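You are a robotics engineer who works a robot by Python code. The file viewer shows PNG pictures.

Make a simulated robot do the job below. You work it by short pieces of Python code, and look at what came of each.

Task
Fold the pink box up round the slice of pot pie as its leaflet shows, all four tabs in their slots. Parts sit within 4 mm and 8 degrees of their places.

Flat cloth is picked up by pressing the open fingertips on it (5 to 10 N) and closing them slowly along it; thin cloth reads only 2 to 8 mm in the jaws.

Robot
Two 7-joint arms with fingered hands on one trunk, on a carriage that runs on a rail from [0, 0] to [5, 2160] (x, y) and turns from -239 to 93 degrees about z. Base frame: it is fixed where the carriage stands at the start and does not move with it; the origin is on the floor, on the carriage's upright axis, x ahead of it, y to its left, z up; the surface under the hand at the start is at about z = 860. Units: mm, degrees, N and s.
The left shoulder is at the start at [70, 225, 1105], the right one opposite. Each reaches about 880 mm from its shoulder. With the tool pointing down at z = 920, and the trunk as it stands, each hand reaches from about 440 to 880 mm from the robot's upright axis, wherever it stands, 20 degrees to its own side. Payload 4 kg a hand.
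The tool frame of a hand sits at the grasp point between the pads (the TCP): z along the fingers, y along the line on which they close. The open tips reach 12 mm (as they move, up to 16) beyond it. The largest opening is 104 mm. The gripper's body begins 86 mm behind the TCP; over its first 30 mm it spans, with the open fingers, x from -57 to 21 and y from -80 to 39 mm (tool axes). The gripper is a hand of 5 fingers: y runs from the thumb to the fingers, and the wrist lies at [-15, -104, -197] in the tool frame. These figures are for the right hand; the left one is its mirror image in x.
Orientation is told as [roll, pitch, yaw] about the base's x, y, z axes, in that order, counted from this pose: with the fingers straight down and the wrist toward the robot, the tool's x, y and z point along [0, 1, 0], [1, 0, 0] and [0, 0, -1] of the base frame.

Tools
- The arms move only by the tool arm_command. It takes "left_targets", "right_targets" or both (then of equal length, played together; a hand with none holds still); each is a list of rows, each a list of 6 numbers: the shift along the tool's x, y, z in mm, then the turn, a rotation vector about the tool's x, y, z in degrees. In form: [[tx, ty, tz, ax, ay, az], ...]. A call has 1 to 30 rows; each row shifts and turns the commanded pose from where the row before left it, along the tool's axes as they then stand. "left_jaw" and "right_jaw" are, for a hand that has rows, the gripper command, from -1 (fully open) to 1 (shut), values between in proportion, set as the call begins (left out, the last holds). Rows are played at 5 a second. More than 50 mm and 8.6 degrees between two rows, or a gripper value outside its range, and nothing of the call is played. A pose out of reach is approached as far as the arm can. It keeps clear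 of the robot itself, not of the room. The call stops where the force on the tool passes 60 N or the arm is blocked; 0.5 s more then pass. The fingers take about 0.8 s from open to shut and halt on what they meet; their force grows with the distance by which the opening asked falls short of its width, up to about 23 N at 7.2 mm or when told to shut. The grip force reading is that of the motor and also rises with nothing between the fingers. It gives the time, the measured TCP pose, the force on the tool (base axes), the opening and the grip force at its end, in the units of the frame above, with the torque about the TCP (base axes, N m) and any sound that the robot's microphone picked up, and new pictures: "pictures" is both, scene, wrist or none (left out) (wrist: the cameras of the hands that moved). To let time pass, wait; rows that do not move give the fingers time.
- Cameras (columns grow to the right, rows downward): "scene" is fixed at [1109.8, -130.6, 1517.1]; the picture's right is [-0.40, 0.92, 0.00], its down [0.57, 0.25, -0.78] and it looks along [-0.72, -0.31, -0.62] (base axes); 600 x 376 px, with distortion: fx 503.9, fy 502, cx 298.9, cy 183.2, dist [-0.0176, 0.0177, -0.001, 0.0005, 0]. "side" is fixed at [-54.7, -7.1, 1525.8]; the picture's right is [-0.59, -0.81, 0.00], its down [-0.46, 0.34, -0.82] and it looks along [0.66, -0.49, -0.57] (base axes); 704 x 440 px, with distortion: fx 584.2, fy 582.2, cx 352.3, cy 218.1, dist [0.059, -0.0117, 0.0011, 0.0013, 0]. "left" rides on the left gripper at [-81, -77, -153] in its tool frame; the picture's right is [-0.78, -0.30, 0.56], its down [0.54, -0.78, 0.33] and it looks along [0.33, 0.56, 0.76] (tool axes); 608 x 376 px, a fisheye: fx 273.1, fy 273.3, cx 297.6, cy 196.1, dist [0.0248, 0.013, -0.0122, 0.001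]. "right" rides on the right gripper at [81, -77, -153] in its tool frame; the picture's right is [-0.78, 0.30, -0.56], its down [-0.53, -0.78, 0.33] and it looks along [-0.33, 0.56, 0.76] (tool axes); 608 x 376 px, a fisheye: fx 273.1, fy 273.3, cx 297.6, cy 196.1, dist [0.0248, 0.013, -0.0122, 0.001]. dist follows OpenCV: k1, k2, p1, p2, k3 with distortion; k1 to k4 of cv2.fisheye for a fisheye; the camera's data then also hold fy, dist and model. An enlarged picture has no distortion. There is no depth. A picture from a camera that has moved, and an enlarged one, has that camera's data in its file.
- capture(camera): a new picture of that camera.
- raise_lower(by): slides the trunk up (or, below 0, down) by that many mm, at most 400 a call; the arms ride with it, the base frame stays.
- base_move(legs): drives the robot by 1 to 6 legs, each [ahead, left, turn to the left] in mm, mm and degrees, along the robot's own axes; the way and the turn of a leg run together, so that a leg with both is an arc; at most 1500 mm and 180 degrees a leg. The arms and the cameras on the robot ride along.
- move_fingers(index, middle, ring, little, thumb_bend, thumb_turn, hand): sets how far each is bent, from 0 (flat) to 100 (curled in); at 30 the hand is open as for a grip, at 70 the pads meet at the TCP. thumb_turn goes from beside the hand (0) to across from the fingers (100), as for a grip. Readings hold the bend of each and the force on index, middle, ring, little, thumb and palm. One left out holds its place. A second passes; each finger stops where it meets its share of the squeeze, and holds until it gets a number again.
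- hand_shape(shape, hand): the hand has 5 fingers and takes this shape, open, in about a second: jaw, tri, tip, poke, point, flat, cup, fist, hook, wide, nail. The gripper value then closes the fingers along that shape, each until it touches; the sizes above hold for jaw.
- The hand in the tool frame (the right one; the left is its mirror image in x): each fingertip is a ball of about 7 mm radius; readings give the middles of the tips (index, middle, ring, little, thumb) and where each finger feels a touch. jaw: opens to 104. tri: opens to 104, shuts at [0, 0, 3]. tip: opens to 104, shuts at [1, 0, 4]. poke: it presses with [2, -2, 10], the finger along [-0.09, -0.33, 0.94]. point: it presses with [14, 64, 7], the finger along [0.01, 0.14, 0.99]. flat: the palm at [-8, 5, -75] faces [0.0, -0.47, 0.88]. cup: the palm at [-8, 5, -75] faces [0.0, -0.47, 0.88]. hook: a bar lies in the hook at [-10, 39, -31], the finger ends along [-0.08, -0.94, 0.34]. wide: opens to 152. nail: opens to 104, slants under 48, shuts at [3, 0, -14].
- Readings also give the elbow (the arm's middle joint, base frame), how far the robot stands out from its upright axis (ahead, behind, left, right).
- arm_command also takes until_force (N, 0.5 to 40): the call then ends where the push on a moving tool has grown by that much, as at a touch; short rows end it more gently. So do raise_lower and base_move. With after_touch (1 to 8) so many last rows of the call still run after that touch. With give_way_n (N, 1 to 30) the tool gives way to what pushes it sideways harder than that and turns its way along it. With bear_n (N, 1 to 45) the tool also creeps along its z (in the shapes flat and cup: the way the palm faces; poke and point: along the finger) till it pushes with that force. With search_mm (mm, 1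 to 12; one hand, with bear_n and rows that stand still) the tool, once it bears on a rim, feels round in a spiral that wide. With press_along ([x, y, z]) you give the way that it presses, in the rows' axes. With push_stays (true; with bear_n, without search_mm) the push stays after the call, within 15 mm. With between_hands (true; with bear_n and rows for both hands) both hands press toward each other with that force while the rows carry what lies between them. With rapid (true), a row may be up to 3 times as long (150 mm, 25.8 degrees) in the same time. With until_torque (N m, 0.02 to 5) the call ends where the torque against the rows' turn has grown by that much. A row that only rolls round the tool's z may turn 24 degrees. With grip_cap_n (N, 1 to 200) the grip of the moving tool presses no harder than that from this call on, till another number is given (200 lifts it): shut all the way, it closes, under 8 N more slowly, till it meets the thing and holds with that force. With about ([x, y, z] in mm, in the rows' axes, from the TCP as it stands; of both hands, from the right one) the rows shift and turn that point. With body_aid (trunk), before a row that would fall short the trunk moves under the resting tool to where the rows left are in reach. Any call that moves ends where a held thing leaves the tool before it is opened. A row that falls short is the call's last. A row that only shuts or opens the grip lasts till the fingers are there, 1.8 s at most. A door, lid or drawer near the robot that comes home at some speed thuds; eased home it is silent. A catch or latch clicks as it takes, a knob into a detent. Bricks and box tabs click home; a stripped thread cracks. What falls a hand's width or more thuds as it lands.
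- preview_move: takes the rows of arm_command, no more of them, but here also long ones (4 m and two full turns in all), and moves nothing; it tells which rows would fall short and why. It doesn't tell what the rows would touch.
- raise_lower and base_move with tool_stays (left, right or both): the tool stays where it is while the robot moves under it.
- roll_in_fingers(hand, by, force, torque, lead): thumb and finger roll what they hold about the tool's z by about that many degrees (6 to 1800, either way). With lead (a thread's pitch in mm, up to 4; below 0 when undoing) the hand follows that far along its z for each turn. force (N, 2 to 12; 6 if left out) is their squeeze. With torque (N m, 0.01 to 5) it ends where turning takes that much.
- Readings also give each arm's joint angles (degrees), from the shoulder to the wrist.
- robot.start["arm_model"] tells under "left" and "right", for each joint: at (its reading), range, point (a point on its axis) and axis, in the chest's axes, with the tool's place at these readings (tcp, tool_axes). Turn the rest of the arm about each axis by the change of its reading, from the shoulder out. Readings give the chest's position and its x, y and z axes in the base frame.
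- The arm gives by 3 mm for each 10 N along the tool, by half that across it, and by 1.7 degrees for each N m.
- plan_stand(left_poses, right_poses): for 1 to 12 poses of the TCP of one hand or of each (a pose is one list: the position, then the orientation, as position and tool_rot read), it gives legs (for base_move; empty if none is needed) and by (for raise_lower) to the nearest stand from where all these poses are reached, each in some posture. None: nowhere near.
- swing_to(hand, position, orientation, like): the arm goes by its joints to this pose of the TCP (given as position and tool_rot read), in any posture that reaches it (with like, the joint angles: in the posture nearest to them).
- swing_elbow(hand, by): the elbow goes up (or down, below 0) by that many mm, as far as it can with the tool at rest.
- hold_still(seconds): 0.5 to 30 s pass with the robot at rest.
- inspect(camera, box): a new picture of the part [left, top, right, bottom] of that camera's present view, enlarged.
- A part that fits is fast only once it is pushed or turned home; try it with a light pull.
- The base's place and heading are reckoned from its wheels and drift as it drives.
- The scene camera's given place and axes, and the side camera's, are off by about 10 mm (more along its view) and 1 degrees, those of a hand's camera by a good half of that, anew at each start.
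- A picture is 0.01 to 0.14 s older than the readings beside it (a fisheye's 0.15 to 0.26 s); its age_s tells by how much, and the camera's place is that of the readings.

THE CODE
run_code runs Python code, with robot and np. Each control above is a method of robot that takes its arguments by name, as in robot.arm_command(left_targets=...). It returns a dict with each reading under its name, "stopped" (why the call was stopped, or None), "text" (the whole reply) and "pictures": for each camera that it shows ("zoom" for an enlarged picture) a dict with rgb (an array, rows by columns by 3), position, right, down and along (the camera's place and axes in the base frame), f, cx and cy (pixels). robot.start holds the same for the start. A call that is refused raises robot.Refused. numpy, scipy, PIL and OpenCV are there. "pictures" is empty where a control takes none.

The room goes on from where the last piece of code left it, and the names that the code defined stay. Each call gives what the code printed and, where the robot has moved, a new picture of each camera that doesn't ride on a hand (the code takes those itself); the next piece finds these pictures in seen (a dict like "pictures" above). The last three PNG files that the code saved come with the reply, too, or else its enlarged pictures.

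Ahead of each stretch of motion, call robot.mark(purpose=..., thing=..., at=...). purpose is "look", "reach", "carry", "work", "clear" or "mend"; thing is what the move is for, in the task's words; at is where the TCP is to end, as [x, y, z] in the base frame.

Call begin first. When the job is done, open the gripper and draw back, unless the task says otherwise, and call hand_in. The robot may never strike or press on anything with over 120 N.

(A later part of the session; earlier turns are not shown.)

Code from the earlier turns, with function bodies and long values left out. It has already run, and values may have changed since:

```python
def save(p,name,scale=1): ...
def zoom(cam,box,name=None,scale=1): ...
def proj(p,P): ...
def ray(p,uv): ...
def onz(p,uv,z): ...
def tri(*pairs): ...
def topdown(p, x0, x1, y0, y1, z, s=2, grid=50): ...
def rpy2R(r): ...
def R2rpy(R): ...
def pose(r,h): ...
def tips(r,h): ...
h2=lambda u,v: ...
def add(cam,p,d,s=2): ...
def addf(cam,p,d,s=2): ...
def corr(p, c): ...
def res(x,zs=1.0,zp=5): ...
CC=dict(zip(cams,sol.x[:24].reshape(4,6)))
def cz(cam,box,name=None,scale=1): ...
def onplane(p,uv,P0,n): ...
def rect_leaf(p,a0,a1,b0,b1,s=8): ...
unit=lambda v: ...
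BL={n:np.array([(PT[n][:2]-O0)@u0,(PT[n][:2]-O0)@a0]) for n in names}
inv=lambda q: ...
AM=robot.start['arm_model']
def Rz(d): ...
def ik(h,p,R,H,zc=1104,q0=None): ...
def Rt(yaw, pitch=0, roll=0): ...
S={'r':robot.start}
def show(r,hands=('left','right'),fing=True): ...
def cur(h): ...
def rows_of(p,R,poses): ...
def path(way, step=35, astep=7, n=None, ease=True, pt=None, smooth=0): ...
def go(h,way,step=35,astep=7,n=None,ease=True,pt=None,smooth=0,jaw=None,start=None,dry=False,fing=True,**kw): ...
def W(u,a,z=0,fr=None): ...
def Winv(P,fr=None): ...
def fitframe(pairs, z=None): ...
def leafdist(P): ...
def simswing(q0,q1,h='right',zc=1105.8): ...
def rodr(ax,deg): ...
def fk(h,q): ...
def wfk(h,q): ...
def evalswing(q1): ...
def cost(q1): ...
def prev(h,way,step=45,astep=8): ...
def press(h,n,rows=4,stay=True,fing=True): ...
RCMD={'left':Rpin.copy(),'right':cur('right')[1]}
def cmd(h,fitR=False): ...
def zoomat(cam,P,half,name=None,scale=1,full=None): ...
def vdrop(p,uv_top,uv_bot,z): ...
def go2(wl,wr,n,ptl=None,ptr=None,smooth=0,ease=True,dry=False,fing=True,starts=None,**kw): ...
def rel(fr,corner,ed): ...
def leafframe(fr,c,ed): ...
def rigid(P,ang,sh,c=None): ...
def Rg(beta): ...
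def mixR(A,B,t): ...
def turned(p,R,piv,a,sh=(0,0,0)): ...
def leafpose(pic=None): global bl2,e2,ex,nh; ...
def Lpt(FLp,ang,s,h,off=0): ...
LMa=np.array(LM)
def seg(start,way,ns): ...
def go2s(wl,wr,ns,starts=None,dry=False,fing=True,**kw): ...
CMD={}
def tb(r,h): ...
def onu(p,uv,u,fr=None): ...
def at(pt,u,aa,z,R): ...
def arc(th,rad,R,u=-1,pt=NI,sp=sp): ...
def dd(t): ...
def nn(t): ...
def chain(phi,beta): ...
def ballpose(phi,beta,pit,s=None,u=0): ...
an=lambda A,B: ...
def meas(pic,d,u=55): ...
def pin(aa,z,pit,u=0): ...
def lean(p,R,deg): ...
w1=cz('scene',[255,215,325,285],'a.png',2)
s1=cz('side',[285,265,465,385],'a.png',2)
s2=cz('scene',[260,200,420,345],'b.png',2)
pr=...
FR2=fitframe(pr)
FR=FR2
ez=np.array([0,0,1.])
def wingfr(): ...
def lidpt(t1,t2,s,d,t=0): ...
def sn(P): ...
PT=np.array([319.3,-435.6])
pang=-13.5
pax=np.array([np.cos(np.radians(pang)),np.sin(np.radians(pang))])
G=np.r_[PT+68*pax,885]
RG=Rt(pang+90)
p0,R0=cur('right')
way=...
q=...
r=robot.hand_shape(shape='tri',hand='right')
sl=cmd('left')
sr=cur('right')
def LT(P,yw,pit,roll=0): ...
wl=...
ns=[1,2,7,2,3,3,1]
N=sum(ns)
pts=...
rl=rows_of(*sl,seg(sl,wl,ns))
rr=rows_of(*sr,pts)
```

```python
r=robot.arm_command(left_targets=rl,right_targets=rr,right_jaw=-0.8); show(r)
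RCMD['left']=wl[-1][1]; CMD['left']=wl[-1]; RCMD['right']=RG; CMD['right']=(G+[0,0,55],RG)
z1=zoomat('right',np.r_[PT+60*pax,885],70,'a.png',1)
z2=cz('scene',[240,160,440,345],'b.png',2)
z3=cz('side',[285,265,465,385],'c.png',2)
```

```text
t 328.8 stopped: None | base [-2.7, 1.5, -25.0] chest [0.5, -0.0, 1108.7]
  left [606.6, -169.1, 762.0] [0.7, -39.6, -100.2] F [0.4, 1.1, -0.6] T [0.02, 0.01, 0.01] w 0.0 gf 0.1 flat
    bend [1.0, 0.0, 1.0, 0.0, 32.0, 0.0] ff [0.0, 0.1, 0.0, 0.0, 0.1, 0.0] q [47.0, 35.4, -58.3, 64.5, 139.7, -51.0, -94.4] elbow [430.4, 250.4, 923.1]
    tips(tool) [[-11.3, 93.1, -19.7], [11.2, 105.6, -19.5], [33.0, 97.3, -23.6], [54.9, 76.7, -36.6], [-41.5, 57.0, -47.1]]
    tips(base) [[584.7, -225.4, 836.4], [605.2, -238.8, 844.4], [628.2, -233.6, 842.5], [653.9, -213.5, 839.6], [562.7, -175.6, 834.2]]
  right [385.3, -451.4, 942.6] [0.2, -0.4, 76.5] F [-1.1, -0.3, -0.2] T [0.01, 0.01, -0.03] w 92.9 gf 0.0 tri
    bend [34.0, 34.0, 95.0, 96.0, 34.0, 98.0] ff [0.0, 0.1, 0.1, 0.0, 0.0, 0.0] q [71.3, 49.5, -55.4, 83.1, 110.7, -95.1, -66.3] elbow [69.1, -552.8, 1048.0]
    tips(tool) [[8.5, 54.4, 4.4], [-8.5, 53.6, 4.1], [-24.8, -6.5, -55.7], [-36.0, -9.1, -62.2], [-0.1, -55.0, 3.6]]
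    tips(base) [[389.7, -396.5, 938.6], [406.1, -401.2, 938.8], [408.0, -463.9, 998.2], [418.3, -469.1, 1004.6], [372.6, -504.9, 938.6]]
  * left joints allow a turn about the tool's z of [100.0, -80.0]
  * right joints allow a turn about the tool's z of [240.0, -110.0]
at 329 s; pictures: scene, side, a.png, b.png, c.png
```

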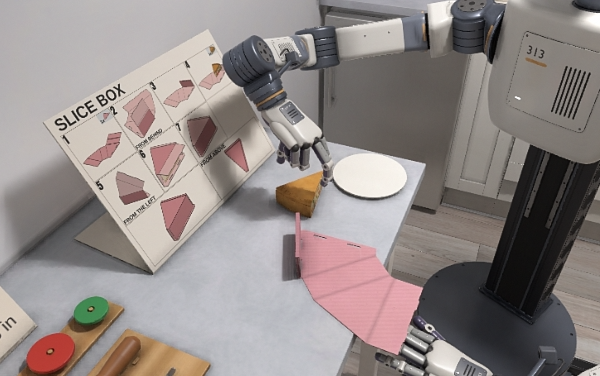

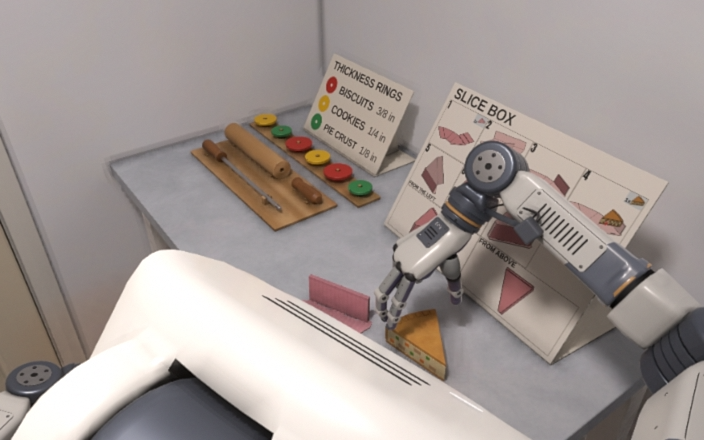

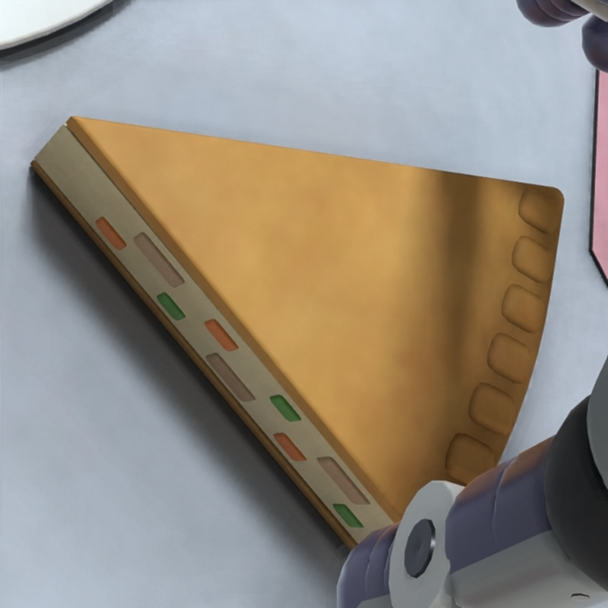

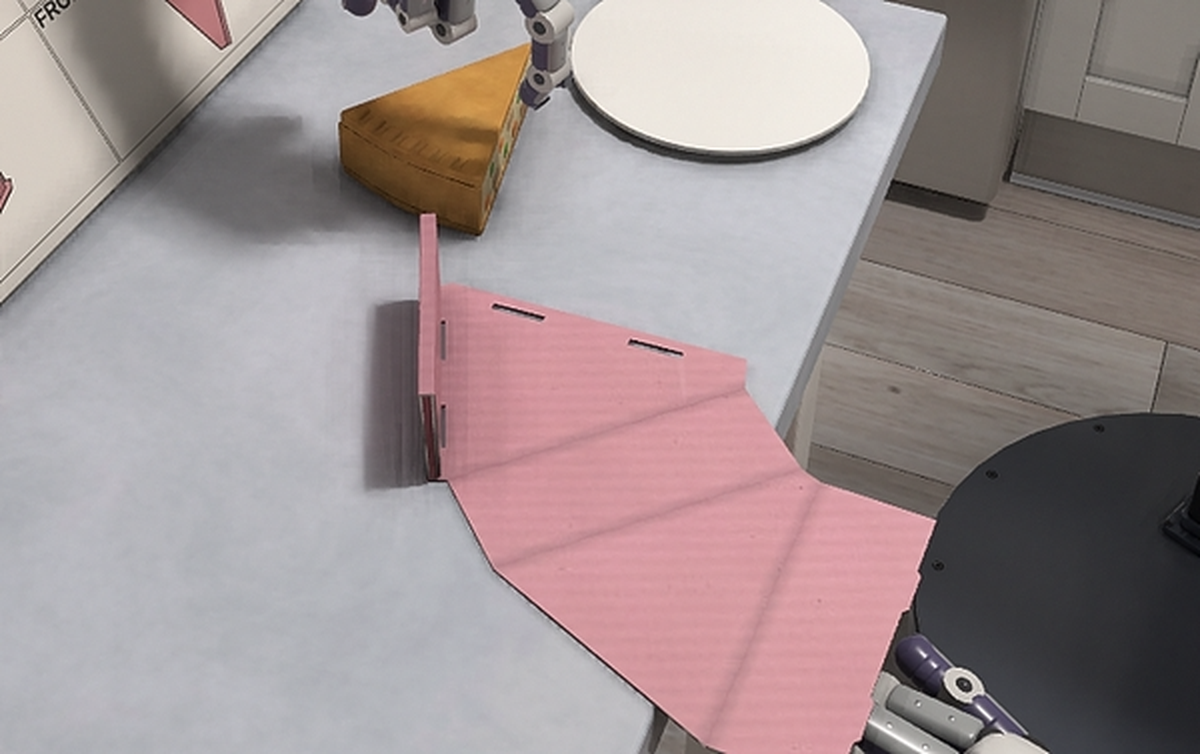

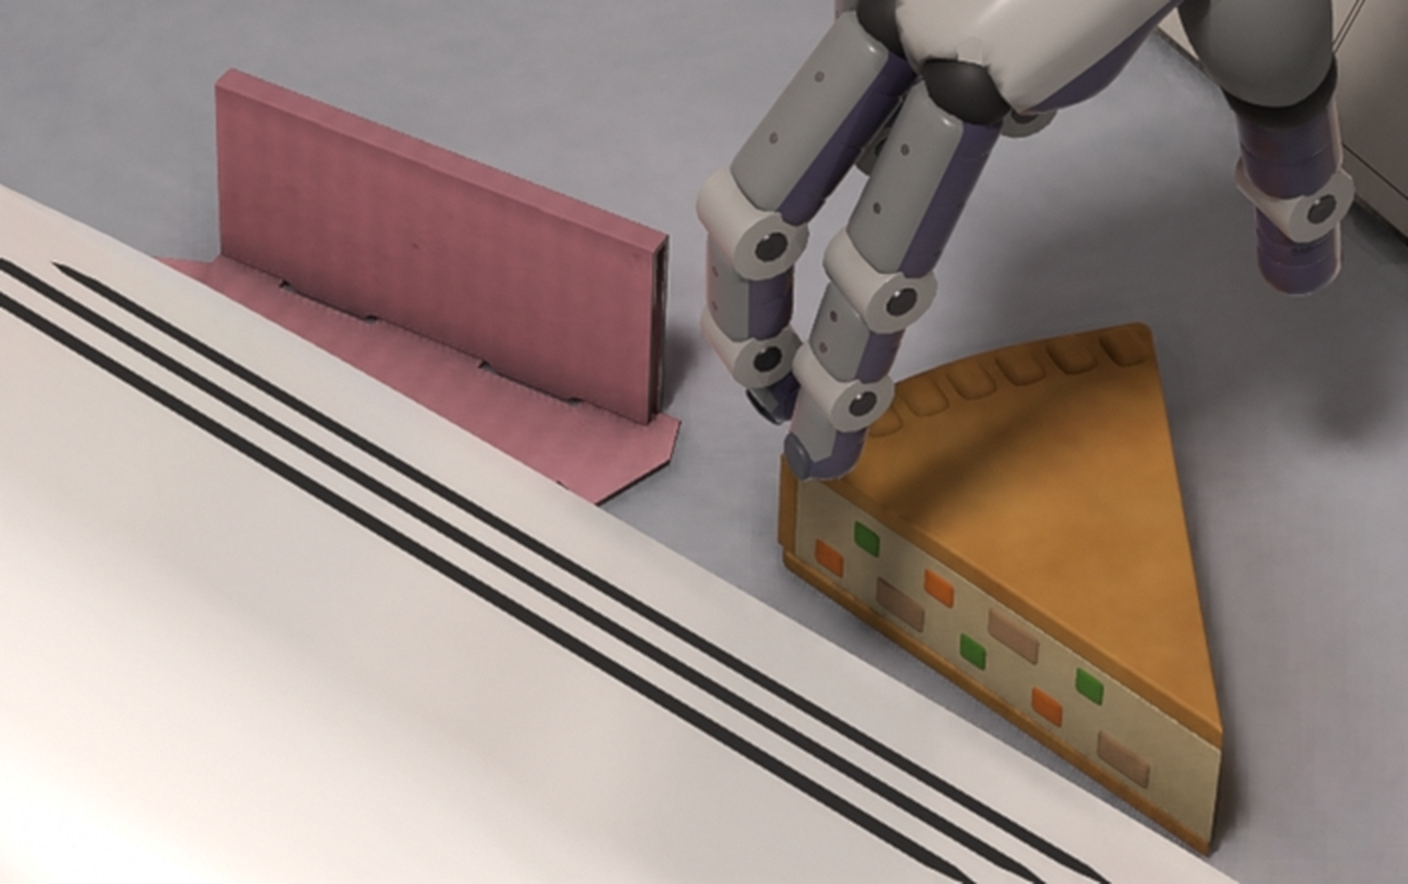

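```python
pr={k:onz(z2,h2(*v),863) for k,v in {'S3':(518,312),'S4':(656,347),'B2':(449,481),'W1':(494,570),'B5':(746,359),'B6':(745,388),'L2':(822,485),'F2':(936,520),'L1':(706,746)}.items()}
FR3=fitframe(pr)
for k in BL: print(k,W(*BL[k],863,FR3).round())
print('pie tip',onz(z1,(72,118),896.5),onz(z1,(31,165),861),'c1',onz(z1,(564,189),896.5))
z4=cz('scene',[320,270,490,376],'a.png',2)
z5=zoomat('left',W(150,140,860,FR3),80,'b.png',2)
```

```text
frame [ 527.14 -401.9 ] 23.82 res [0.9 1.3 0.8 0.5 0.3 0.1 1.8 0.7 0.2]
A1 [ 619. -475.  863.]
B1 [ 578. -379.  863.]
B2 [ 575. -372.  863.]
B3 [ 472. -426.  863.]
B4 [ 465. -417.  863.]
B5 [ 459. -278.  863.]
B6 [ 476. -273.  863.]
F1 [ 655. -185.  863.]
F2 [ 517. -180.  863.]
L1 [ 654. -234.  863.]
L2 [ 515. -229.  863.]
S1 [ 549. -386.  863.]
S2 [ 501. -407.  863.]
S3 [ 471. -381.  863.]
S4 [ 469. -317.  863.]
W1 [ 610. -336.  863.]
W2 [ 511. -238.  863.]
pie tip [ 317.83 -437.19  896.5 ] [ 317.91 -436.92  861.  ] c1 [ 427.01 -418.33  896.5 ]
at 329 s; pictures: a.png, b.png
```

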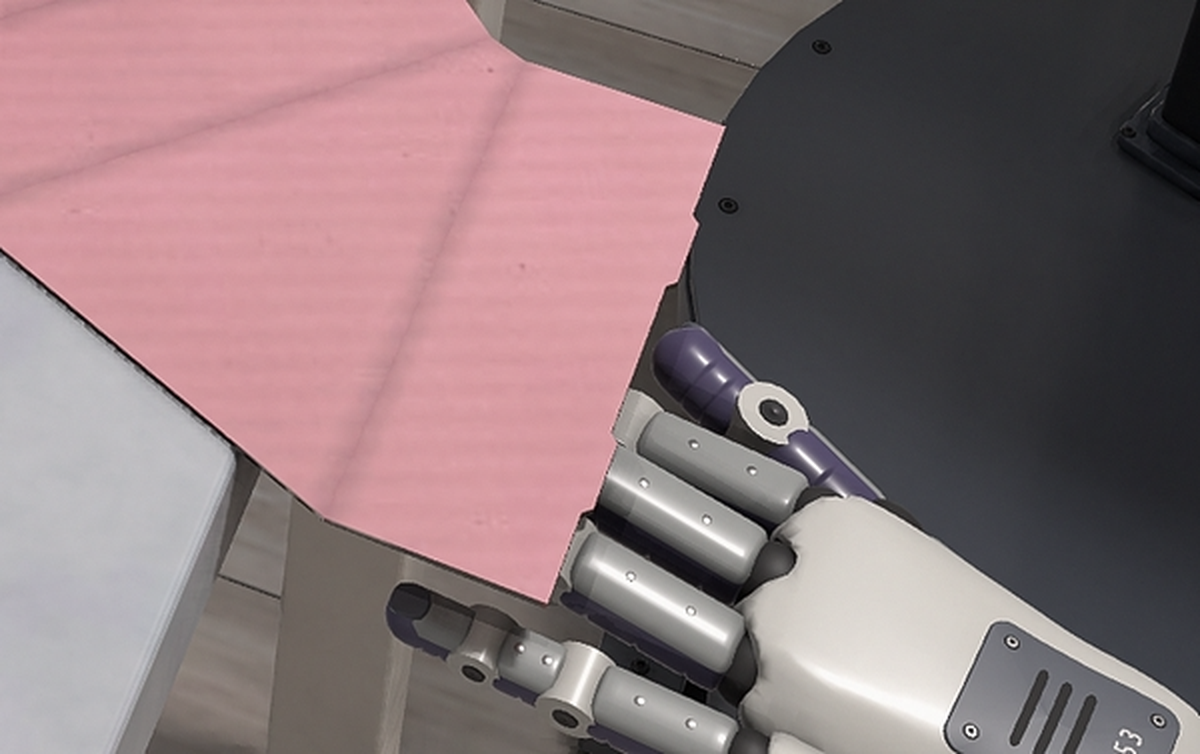

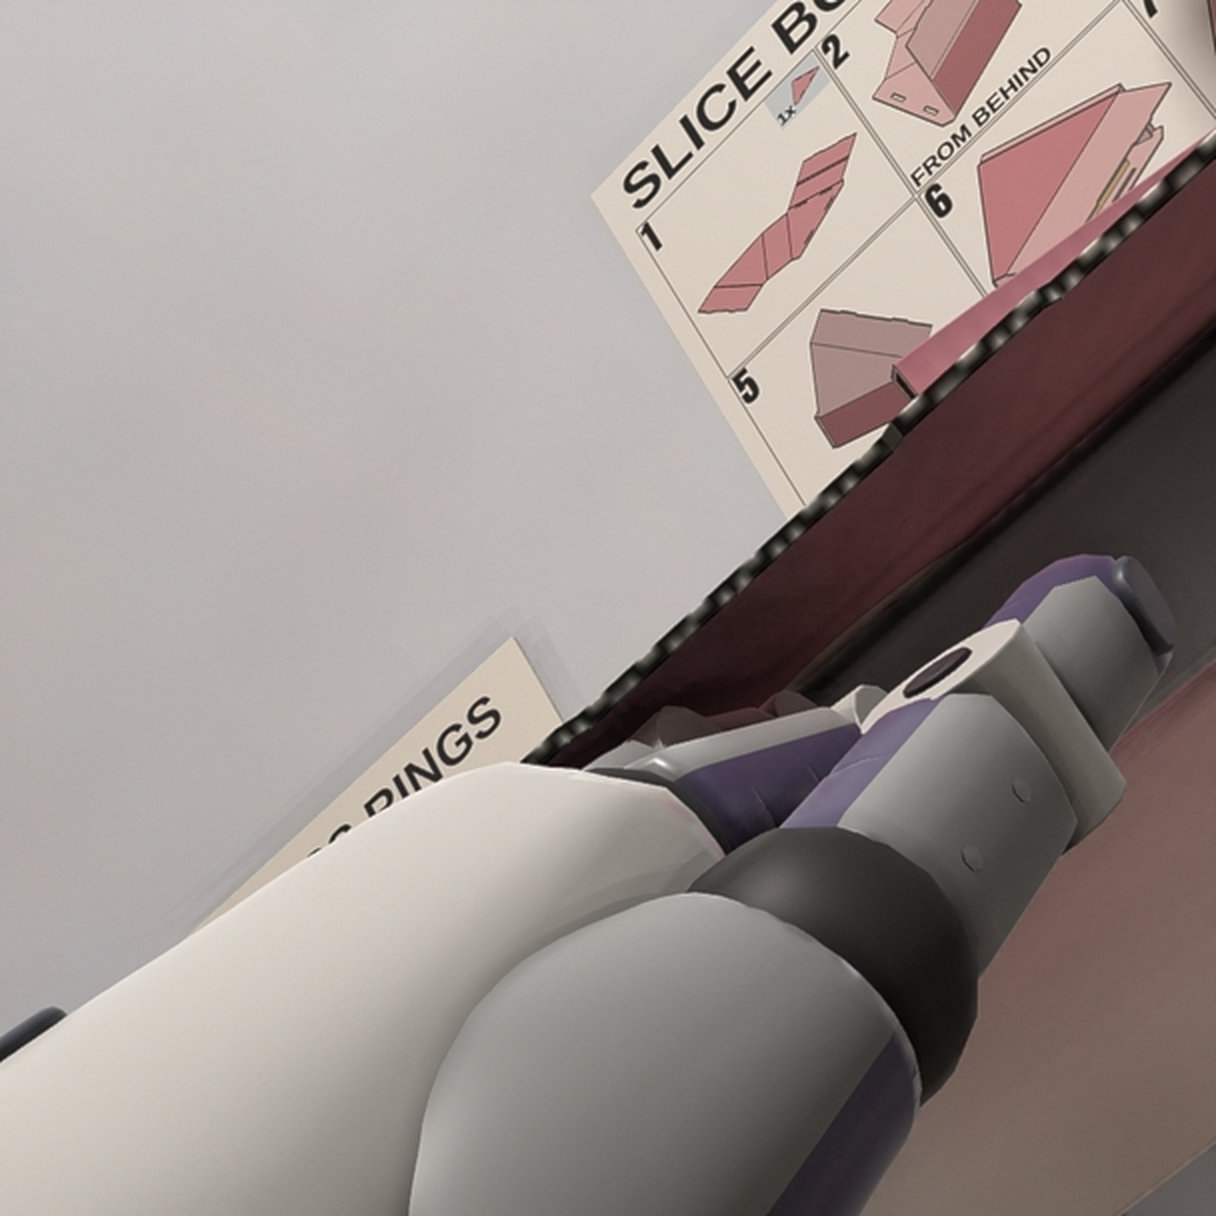

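```python
FR=FR3; uv_=Rz(FR['ang'])@[1,0,0]; av=Rz(FR['ang'])@[0,1,0]; yaw=FR['ang']-90
G=np.array([385.2,-451.7,883.]); RG=Rt(76.8)
robot.mark(purpose='reach',thing='slice of pot pie',at=G.tolist())
r=go2s(None,[(G+[0,0,32],RG),(G+[0,0,8],RG),(G,RG)],[1,1,1],starts=(None,CMD['right']),fing=False)
r=robot.arm_command(right_targets=[[0]*6]*3,right_jaw=1,grip_cap_n=6); show(r,('right',)); print(r['text'][-600:])
z1=zoomat('right',np.r_[PT+60*pax,885],90,'a.png',1)
z3=cz('side',[330,265,480,385],'c.png',1)
```

```text
t 329.7 stopped: None | base [-2.7, 1.5, -25.0] chest [-0.5, 0.5, 1113.4]
  right [385.8, -452.9, 884.4] [0.2, -0.4, 76.5] F [0.0, 1.0, 0.0] T [0.01, 0.0, 0.03] w 92.9 gf 0.0 tri
  * right joints allow a turn about the tool's z of [220.0, -110.0]
t 332.1 stopped: None | base [-2.7, 1.5, -25.0] chest [-0.5, 0.3, 1113.3]
  right [385.5, -453.3, 884.0] [0.2, -0.4, 76.5] F [-0.5, -0.1, -0.2] T [0.01, -0.01, -0.01] w 54.9 gf 5.7 tri
    bend [52.0, 47.0, 97.0, 98.0, 50.0, 100.0] ff [2.2, 2.1, 0.0, 0.1, 4.6, 0.0] q [65.4, 50.0, -57.1, 83.0, 108.3, -89.8, -70.9] elbow [60.8, -550.5, 1026.3]
    tips(tool) [[8.7, 29.6, 4.4], [-8.8, 37.0, 4.8], [-25.3, -6.7, -58.9], [-36.3, -8.0, -63.6], [-0.4, -37.1, 3.1]]
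    tips(base) [[383.9, -422.5, 879.8], [402.7, -419.3, 879.4], [408.6, -466.2, 942.8], [419.0, -470.0, 947.4], [377.2, -489.4, 880.6]]
  * left_mean force [-0.22, -0.06, -0.04]
  * right_mean force [-0.12, 0.02, 0.04]
  * right_touch [[6.9, 25.6, 4.2], [-11.1, 31.1, 4.1], None, None, [-2.0, -31.1, 3.5]]
  * right joints allow a turn about the tool's z of [220.0, -110.0]
ps: [[8.7, 29.6, 4.4], [-8.8, 37.0, 4.8], [-25.3, -6.7, -58.9], [-36.3, -8.0, -63.6], [-0.4, -37.1, 3.1]]
right_touch: [[6.9, 25.6, 4.2], [-11.1, 31.1, 4.1], -, -, [-2.0, -31.1, 3.5]]
right_joint angles: [65.4, 50.0, -57.1, 83.0, 108.3, -89.8, -70.9]
right_elbow: [60.8, -550.5, 1026.3]
right joints allow a turn about the tool's z of: [220.0, -110.0]
trunk travel left (down, up): [-605.0, 335.0]
robot x, y, heading: [-2.7, 1.5, -25.0]
stands out: [691.0, 1107.0, 2216.0, 551.0]
chest position: [-0.5, 0.3, 1113.3]
chest axes: [[0.908, -0.419, -0.0001], [0.419, 0.908, 0.0002], [0.0, -0.0002, 1.0]]
at 332 s; pictures: scene, side, a.png, c.png
```

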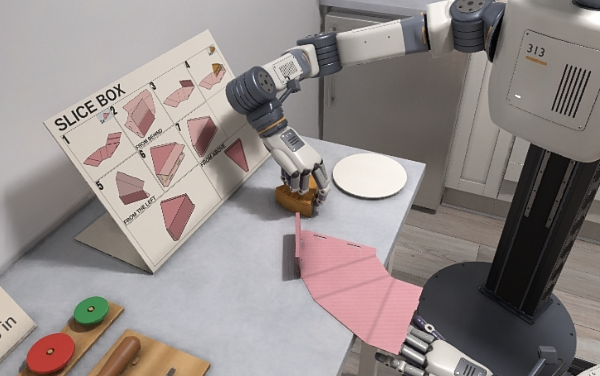

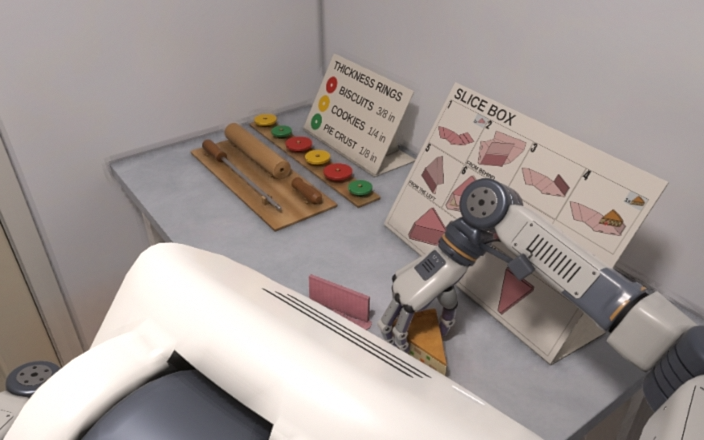

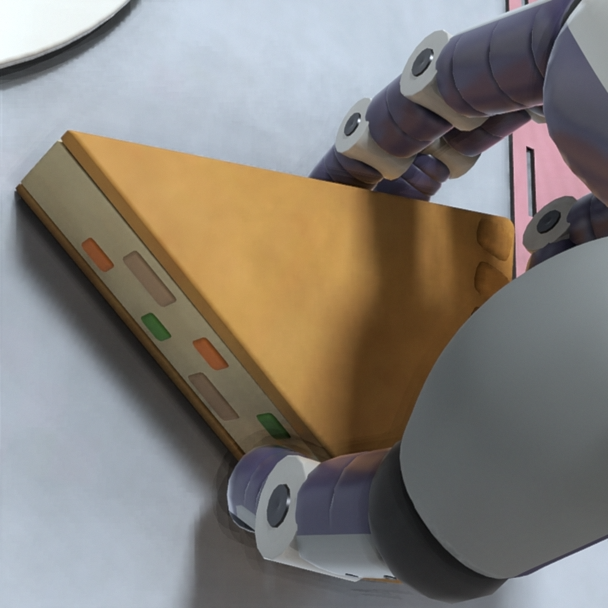

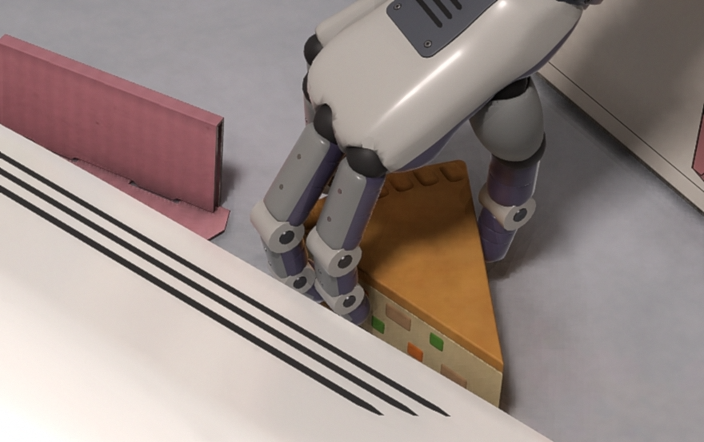

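```python
p,R=cur('right')
tp=onz(z1,(66,132),896.5); tp2=onz(z1,(14,189),861); c1=onz(z1,(514,219),896.5); print(tp,tp2,c1,np.linalg.norm(c1-tp),np.degrees(np.arctan2(*(c1-tp)[1::-1]))-22.5)
TIPt=R.T@(np.r_[(tp[:2]+tp2[:2])/2,861]-p); print('tip in tool',TIPt)
def piepoly(p,R,tipt=None):
    tipt=TIPt if tipt is None else tipt
    an_=np.radians(np.linspace(-22.5,22.5,9)); P=[tipt]+[tipt+[-110*np.cos(a),110*np.sin(a),0] for a in an_]
    return p+np.array(P)@R.T
Rf=Rt(FR['ang'])
way=[CMD['right'],(G+[2,4,22],Rt(75)),(W(-85,58,912),Rt(50)),(W(-25,64,908),Rt(28)),(W(0,61,898),Rf)]
pts=path(way,step=22,astep=7,smooth=1)
for p_,R_ in pts:
    Pb=np.array([Winv(x) for x in piepoly(p_,R_)]); d=np.hypot(np.maximum(np.abs(Pb[:,0])-56,0),np.maximum(Pb[:,1]-7,0)).min()
    print(p_.round(),round(R2rpy(R_)[2]),'gap to wall',round(d,1),'bottom z',Pb[:,2].min().round())
rr=rows_of(*CMD['right'],pts); print(robot.preview_move(right_targets=rr)['text'][:200])
```

```text
[ 318.06 -440.72  896.5 ] [ 318.22 -439.99  861.  ] [ 426.37 -421.41  896.5 ] 110.01588936298782 -12.390565284439633
tip in tool [68.44 -3.3  23.22]
[ 387. -449.  893.] 76 gap to wall 44.9 bottom z 870.0
[ 391. -441.  903.] 74 gap to wall 39.2 bottom z 879.0
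[ 399. -427.  907.] 67 gap to wall 28.7 bottom z 884.0
[ 410. -410.  909.] 61 gap to wall 20.6 bottom z 886.0
[ 420. -394.  911.] 54 gap to wall 16.3 bottom z 887.0
[ 433. -381.  911.] 47 gap to wall 13.6 bottom z 888.0
[ 448. -371.  910.] 41 gap to wall 11.6 bottom z 887.0
[ 463. -362.  909.] 34 gap to wall 12.3 bottom z 886.0
[ 479. -354.  907.] 28 gap to wall 14.1 bottom z 883.0
[ 492. -349.  902.] 25 gap to wall 13.6 bottom z 879.0
[ 503. -346.  898.] 24 gap to wall 12.4 bottom z 875.0
every row is in reach
right fingertips at the last pose, as now bent (base frame): [[526.0, -326.0, 896.0], [539.0, -338.0, 896.0], [506.0, -372.0, 958.0], [510.0, -382.0, 964.0], [468.0, -361.0, 897.
at 332 s; pictures: scene, side
```

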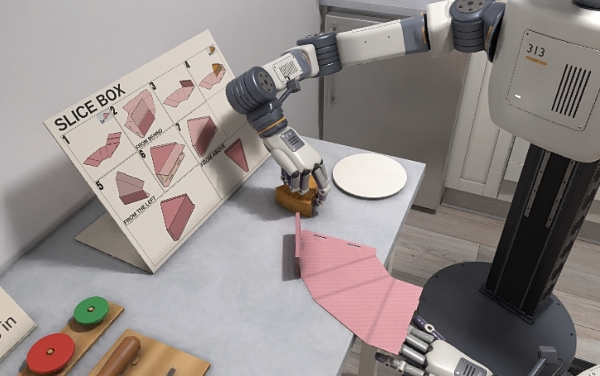

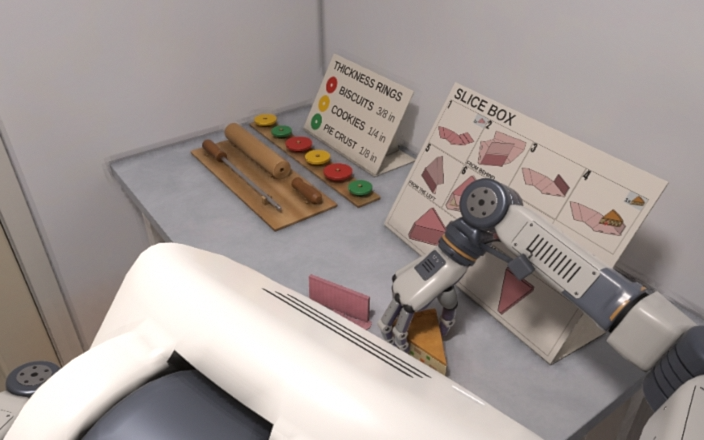

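```python
robot.mark(purpose='carry',thing='slice of pot pie',at=W(0,54,886).round().tolist())
r=robot.arm_command(right_targets=rr+[[0]*6]*2); show(r,('right',)); CMD['right']=pts[-1]; RCMD['right']=pts[-1][1]
z1=zoomat('right',W(0,75,875),100,'a.png',2)
z2=cz('scene',[275,205,405,290],'b.png',2)
z3=cz('side',[285,265,405,345],'c.png',1)
```

```text
t 334.9 stopped: None | base [-2.7, 1.5, -25.0] chest [0.9, 0.4, 1107.0]
  right [502.5, -346.7, 898.6] [0.2, 0.1, 23.8] F [-0.6, 0.5, -0.8] T [-0.03, -0.01, 0.0] w 54.1 gf 6.1 tri
    bend [53.0, 47.0, 100.0, 100.0, 48.0, 100.0] ff [2.9, 2.4, 0.0, 0.0, 5.3, 0.1] q [70.6, 38.6, -64.2, 95.0, 74.2, -67.4, 2.8] elbow [127.2, -527.9, 1022.0]
    tips(tool) [[8.9, 28.7, 4.3], [-8.8, 37.0, 4.8], [-25.2, -4.5, -65.1], [-37.5, -4.6, -71.0], [-0.4, -37.1, 3.1]]
    tips(base) [[525.2, -327.0, 894.3], [539.9, -339.8, 893.7], [508.7, -371.7, 963.6], [513.6, -383.0, 969.5], [468.7, -362.0, 895.6]]
  * left_mean force [0.18, -0.15, -0.12]
  * right_mean force [0.45, 0.05, -1.36]
  * right_touch [[7.4, 24.8, 3.9], [-10.6, 32.0, 4.1], None, None, [-1.3, -31.6, 2.1]]
  * right joints allow a turn about the tool's z of [180.0, -150.0]
at 335 s; pictures: scene, side, a.png, b.png, c.png
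```

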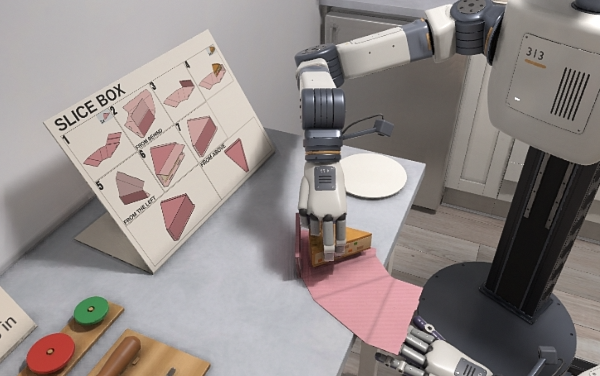

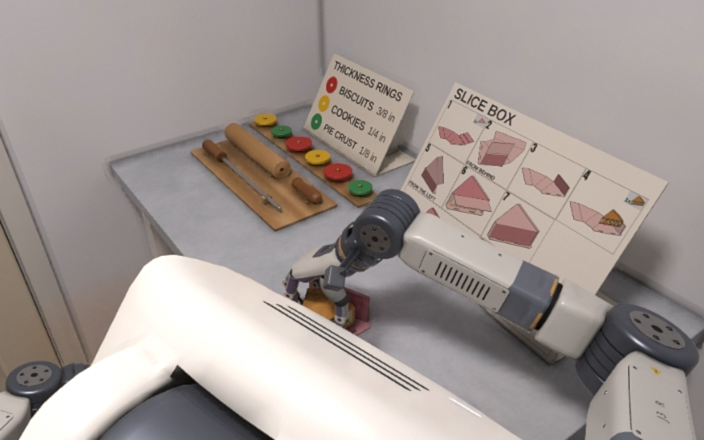

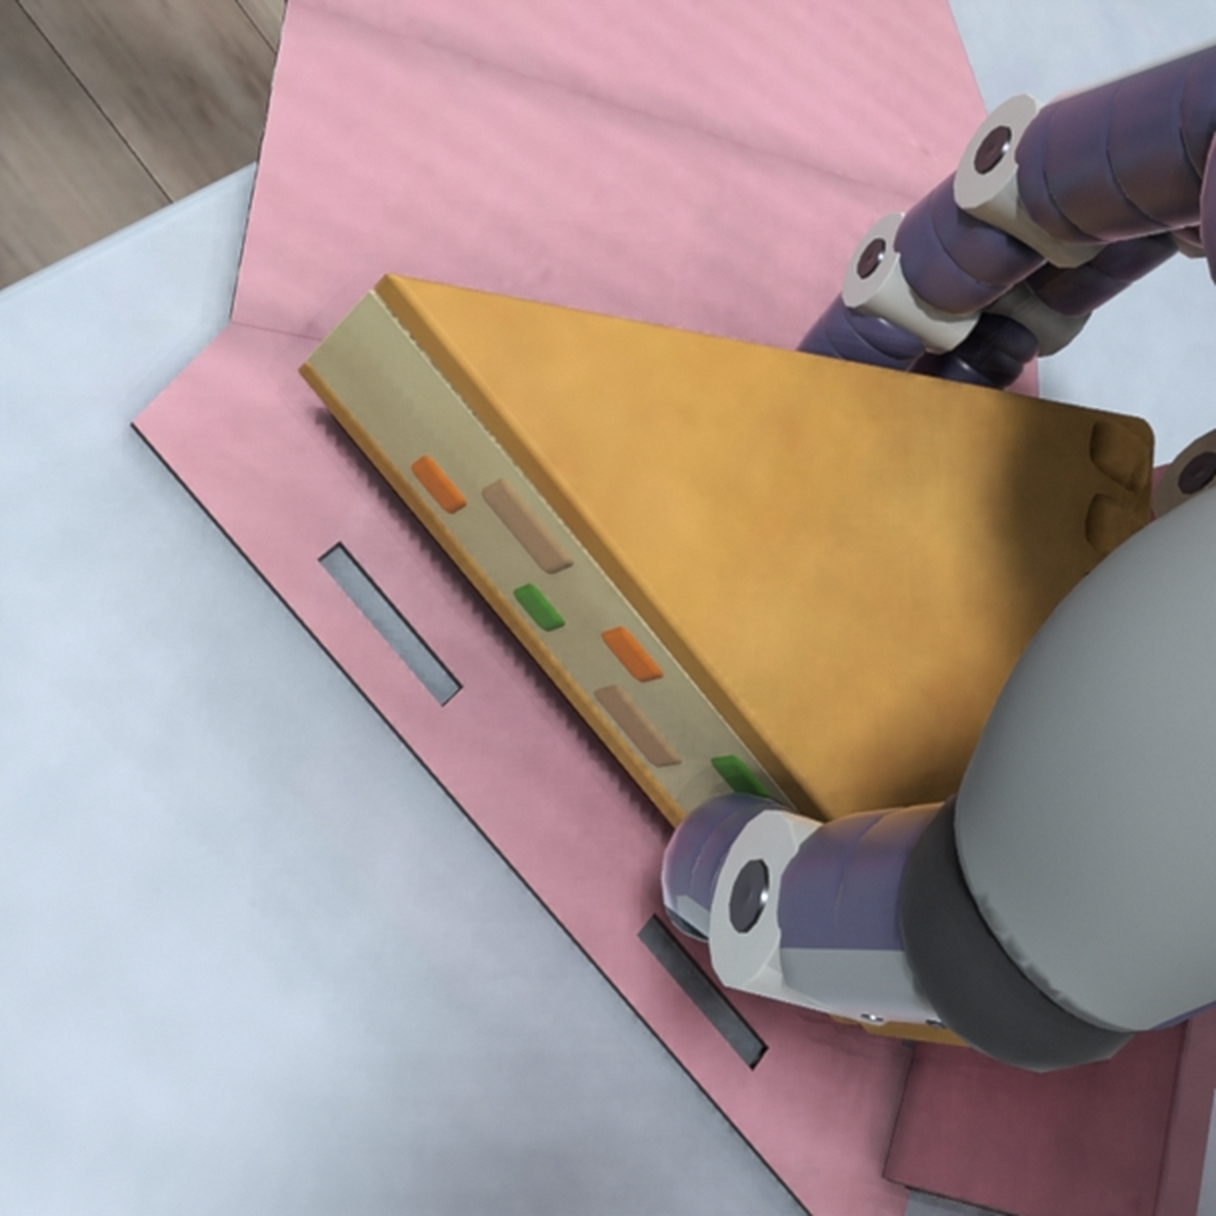

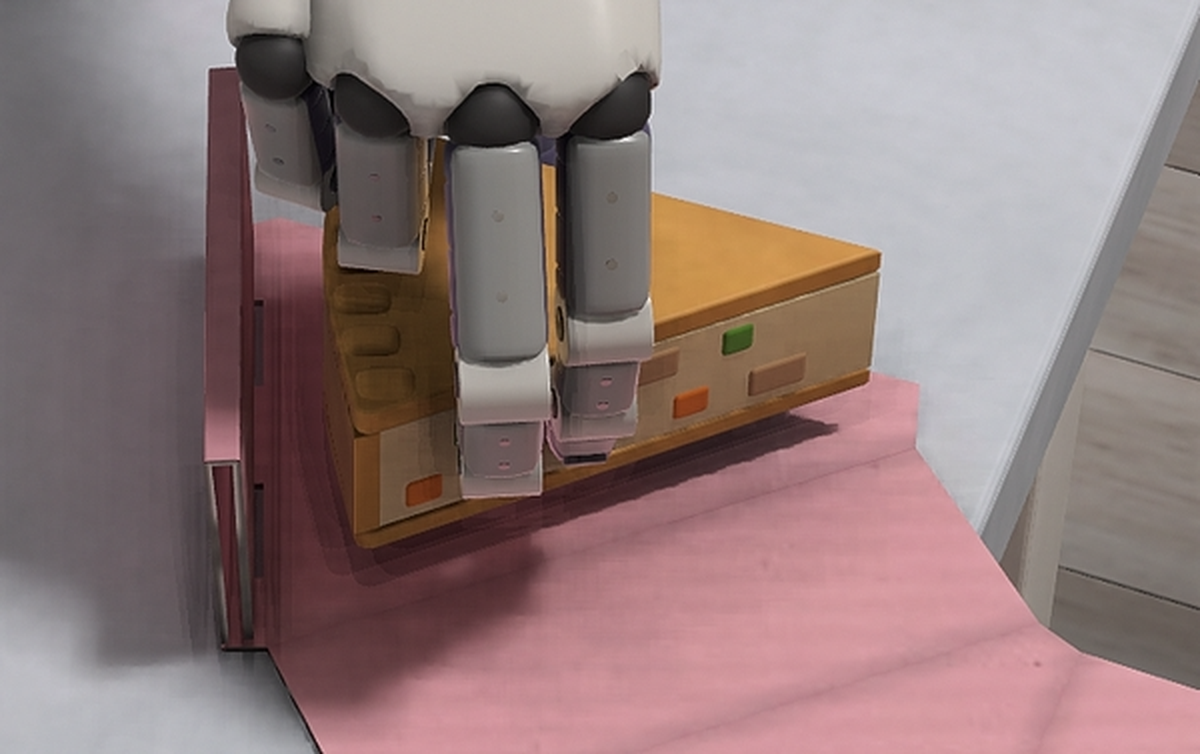

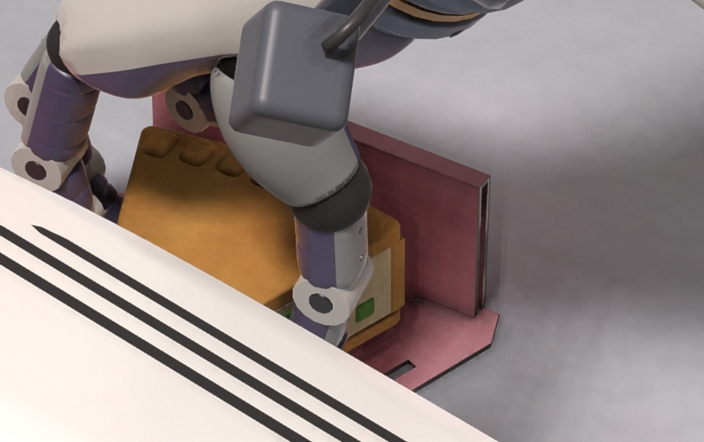

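```python
fw=fitframe({k:onz(z1,h2(*v),863) for k,v in {'B5':(133,424),'B6':(231,322),'S4':(390,624),'S3':(704,992)}.items()})
fs=fitframe({k:onz(z2,h2(*v),863) for k,v in {'B5':(919,383),'B6':(915,447),'B2':(268,648),'W2':(1040,625),'L2':(1081,652)}.items()})
for nm,a,b in [('tipb',(298,369),(868,383)),('tipt',(388,273),(881,251)),('c1t',(1152,420),(356,433)),('B6',(231,322),(915,447))]:
    X,e=tri((z1,h2(*a)),(z2,h2(*b))); print(nm,Winv(X).round(1),e)
zb=875.5
print('wrist: tipb',Winv(onz(z1,h2(298,369),zb),fw),'tipt',Winv(onz(z1,h2(388,273),zb+35.5),fw),'c1t',Winv(onz(z1,h2(1152,420),zb+35.5),fw),'edge',Winv(onz(z1,h2(676,828),zb),fw))
print('scene: tipb',Winv(onz(z2,h2(868,383),zb),fs),'tipt',Winv(onz(z2,h2(881,251),zb+35.5),fs),'c1b',Winv(onz(z2,h2(358,548),zb),fs))
print([Winv(onz(z1,h2(*v),863),fw)[:2].round(1).tolist() for v in [(318,559),(340,543),(463,687),(443,706),(638,935),(654,914),(768,1048),(753,1070)]])
```

```text
frame [ 525.46 -404.28] 23.57 res [0.3 0.2 0.1 0.5]
frame [ 527.29 -401.8 ] 23.81 res [0.2 0.2 0.  0.3 0.1]
tipb [ -2.2 128.  874. ] [0.8, 0.8]
tipt [ -2.8 127.8 909.7] [0.8, 0.8]
c1t [ 42.8  25.  908.1] [0.5, 0.5]
B6 [  3.8 137.5 861.7] [0.9, 0.9]
wrist: tipb [ -1.01 128.78 875.5 ] tipt [ -1.67 128.62 911.  ] c1t [ 42.72  28.5  911.  ] edge [-28.55  59.65 875.5 ]
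scene: tipb [ -0.73 128.4  875.5 ] tipt [ -1.55 128.37 911.  ] c1b [ 41.96  25.82 875.5 ]
[[-16.3, 113.5], [-13.2, 112.2], [-22.0, 89.4], [-25.3, 90.6], [-39.7, 53.5], [-36.5, 52.4], [-45.3, 29.6], [-48.5, 30.8]]
at 335 s; pictures: none, as the robot has not moved
```

```python
pc,Rc=CMD['right']; Rn=Rz(-1)@Rc; d=-1.2*uv_-5.5*av
r=go2s(None,[(pc+d+[0,0,-7],Rn)],[2],starts=(None,CMD['right']),fing=False)
r=go2s(None,[(pc+d+[0,0,-16],Rn)],[4],starts=(None,CMD['right']),until_force=2.0)
z1=zoomat('right',W(0,75,875),100,'a.png',2)
z2=cz('scene',[275,205,405,290],'b.png',2)
```

```text
t 335.7 stopped: None | base [-2.7, 1.5, -25.0] chest [1.1, 0.4, 1107.0]
  right [503.7, -351.6, 892.1] [0.3, 0.0, 22.8] F [0.4, 0.2, -0.8] T [0.03, -0.01, 0.01] w 54.1 gf 6.0 tri
  * right_touch [[7.4, 23.4, 3.8], [-10.8, 31.7, 4.2], None, None, [-1.5, -30.6, 3.4]]
  * right joints allow a turn about the tool's z of [180.0, -150.0]
t 337.0 stopped: stopped in row 4 (right hand): the force on the tool changed by as much as was asked; the commanded pose now lies on the row's line, as far along as the tool got | base [-2.7, 1.5, -25.0] chest [0.9, 0.5, 1107.0]
  right [501.6, -351.8, 887.3] [0.3, 0.1, 22.8] F [0.4, -0.7, -1.7] T [-0.04, 0.01, -0.02] w 54.1 gf 6.0 tri
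    bend [53.0, 47.0, 100.0, 100.0, 48.0, 100.0] ff [2.9, 2.4, 0.1, 0.1, 5.3, 0.0] q [69.5, 38.9, -64.4, 94.7, 73.1, -66.4, 3.2] elbow [124.5, -524.0, 1016.3]
    tips(tool) [[8.9, 28.7, 4.3], [-8.4, 36.7, 3.2], [-25.2, -4.5, -65.1], [-37.5, -4.6, -71.0], [-0.4, -37.1, 3.1]]
    tips(base) [[524.6, -332.5, 883.0], [538.7, -345.3, 884.0], [507.5, -377.0, 952.3], [512.1, -388.4, 958.1], [467.5, -366.5, 884.3]]
  * right_touch [[6.5, 24.1, 3.5], [-10.1, 31.5, 3.3], None, None, [-2.6, -31.4, 3.5]]
  * right joints allow a turn about the tool's z of [180.0, -150.0]
  * stopped in row 4 (right hand) the force on the tool changed by as much as was asked; the commanded pose now lies on the row's line, as far along as the tool got
at 337 s; pictures: scene, side, a.png, b.png
```

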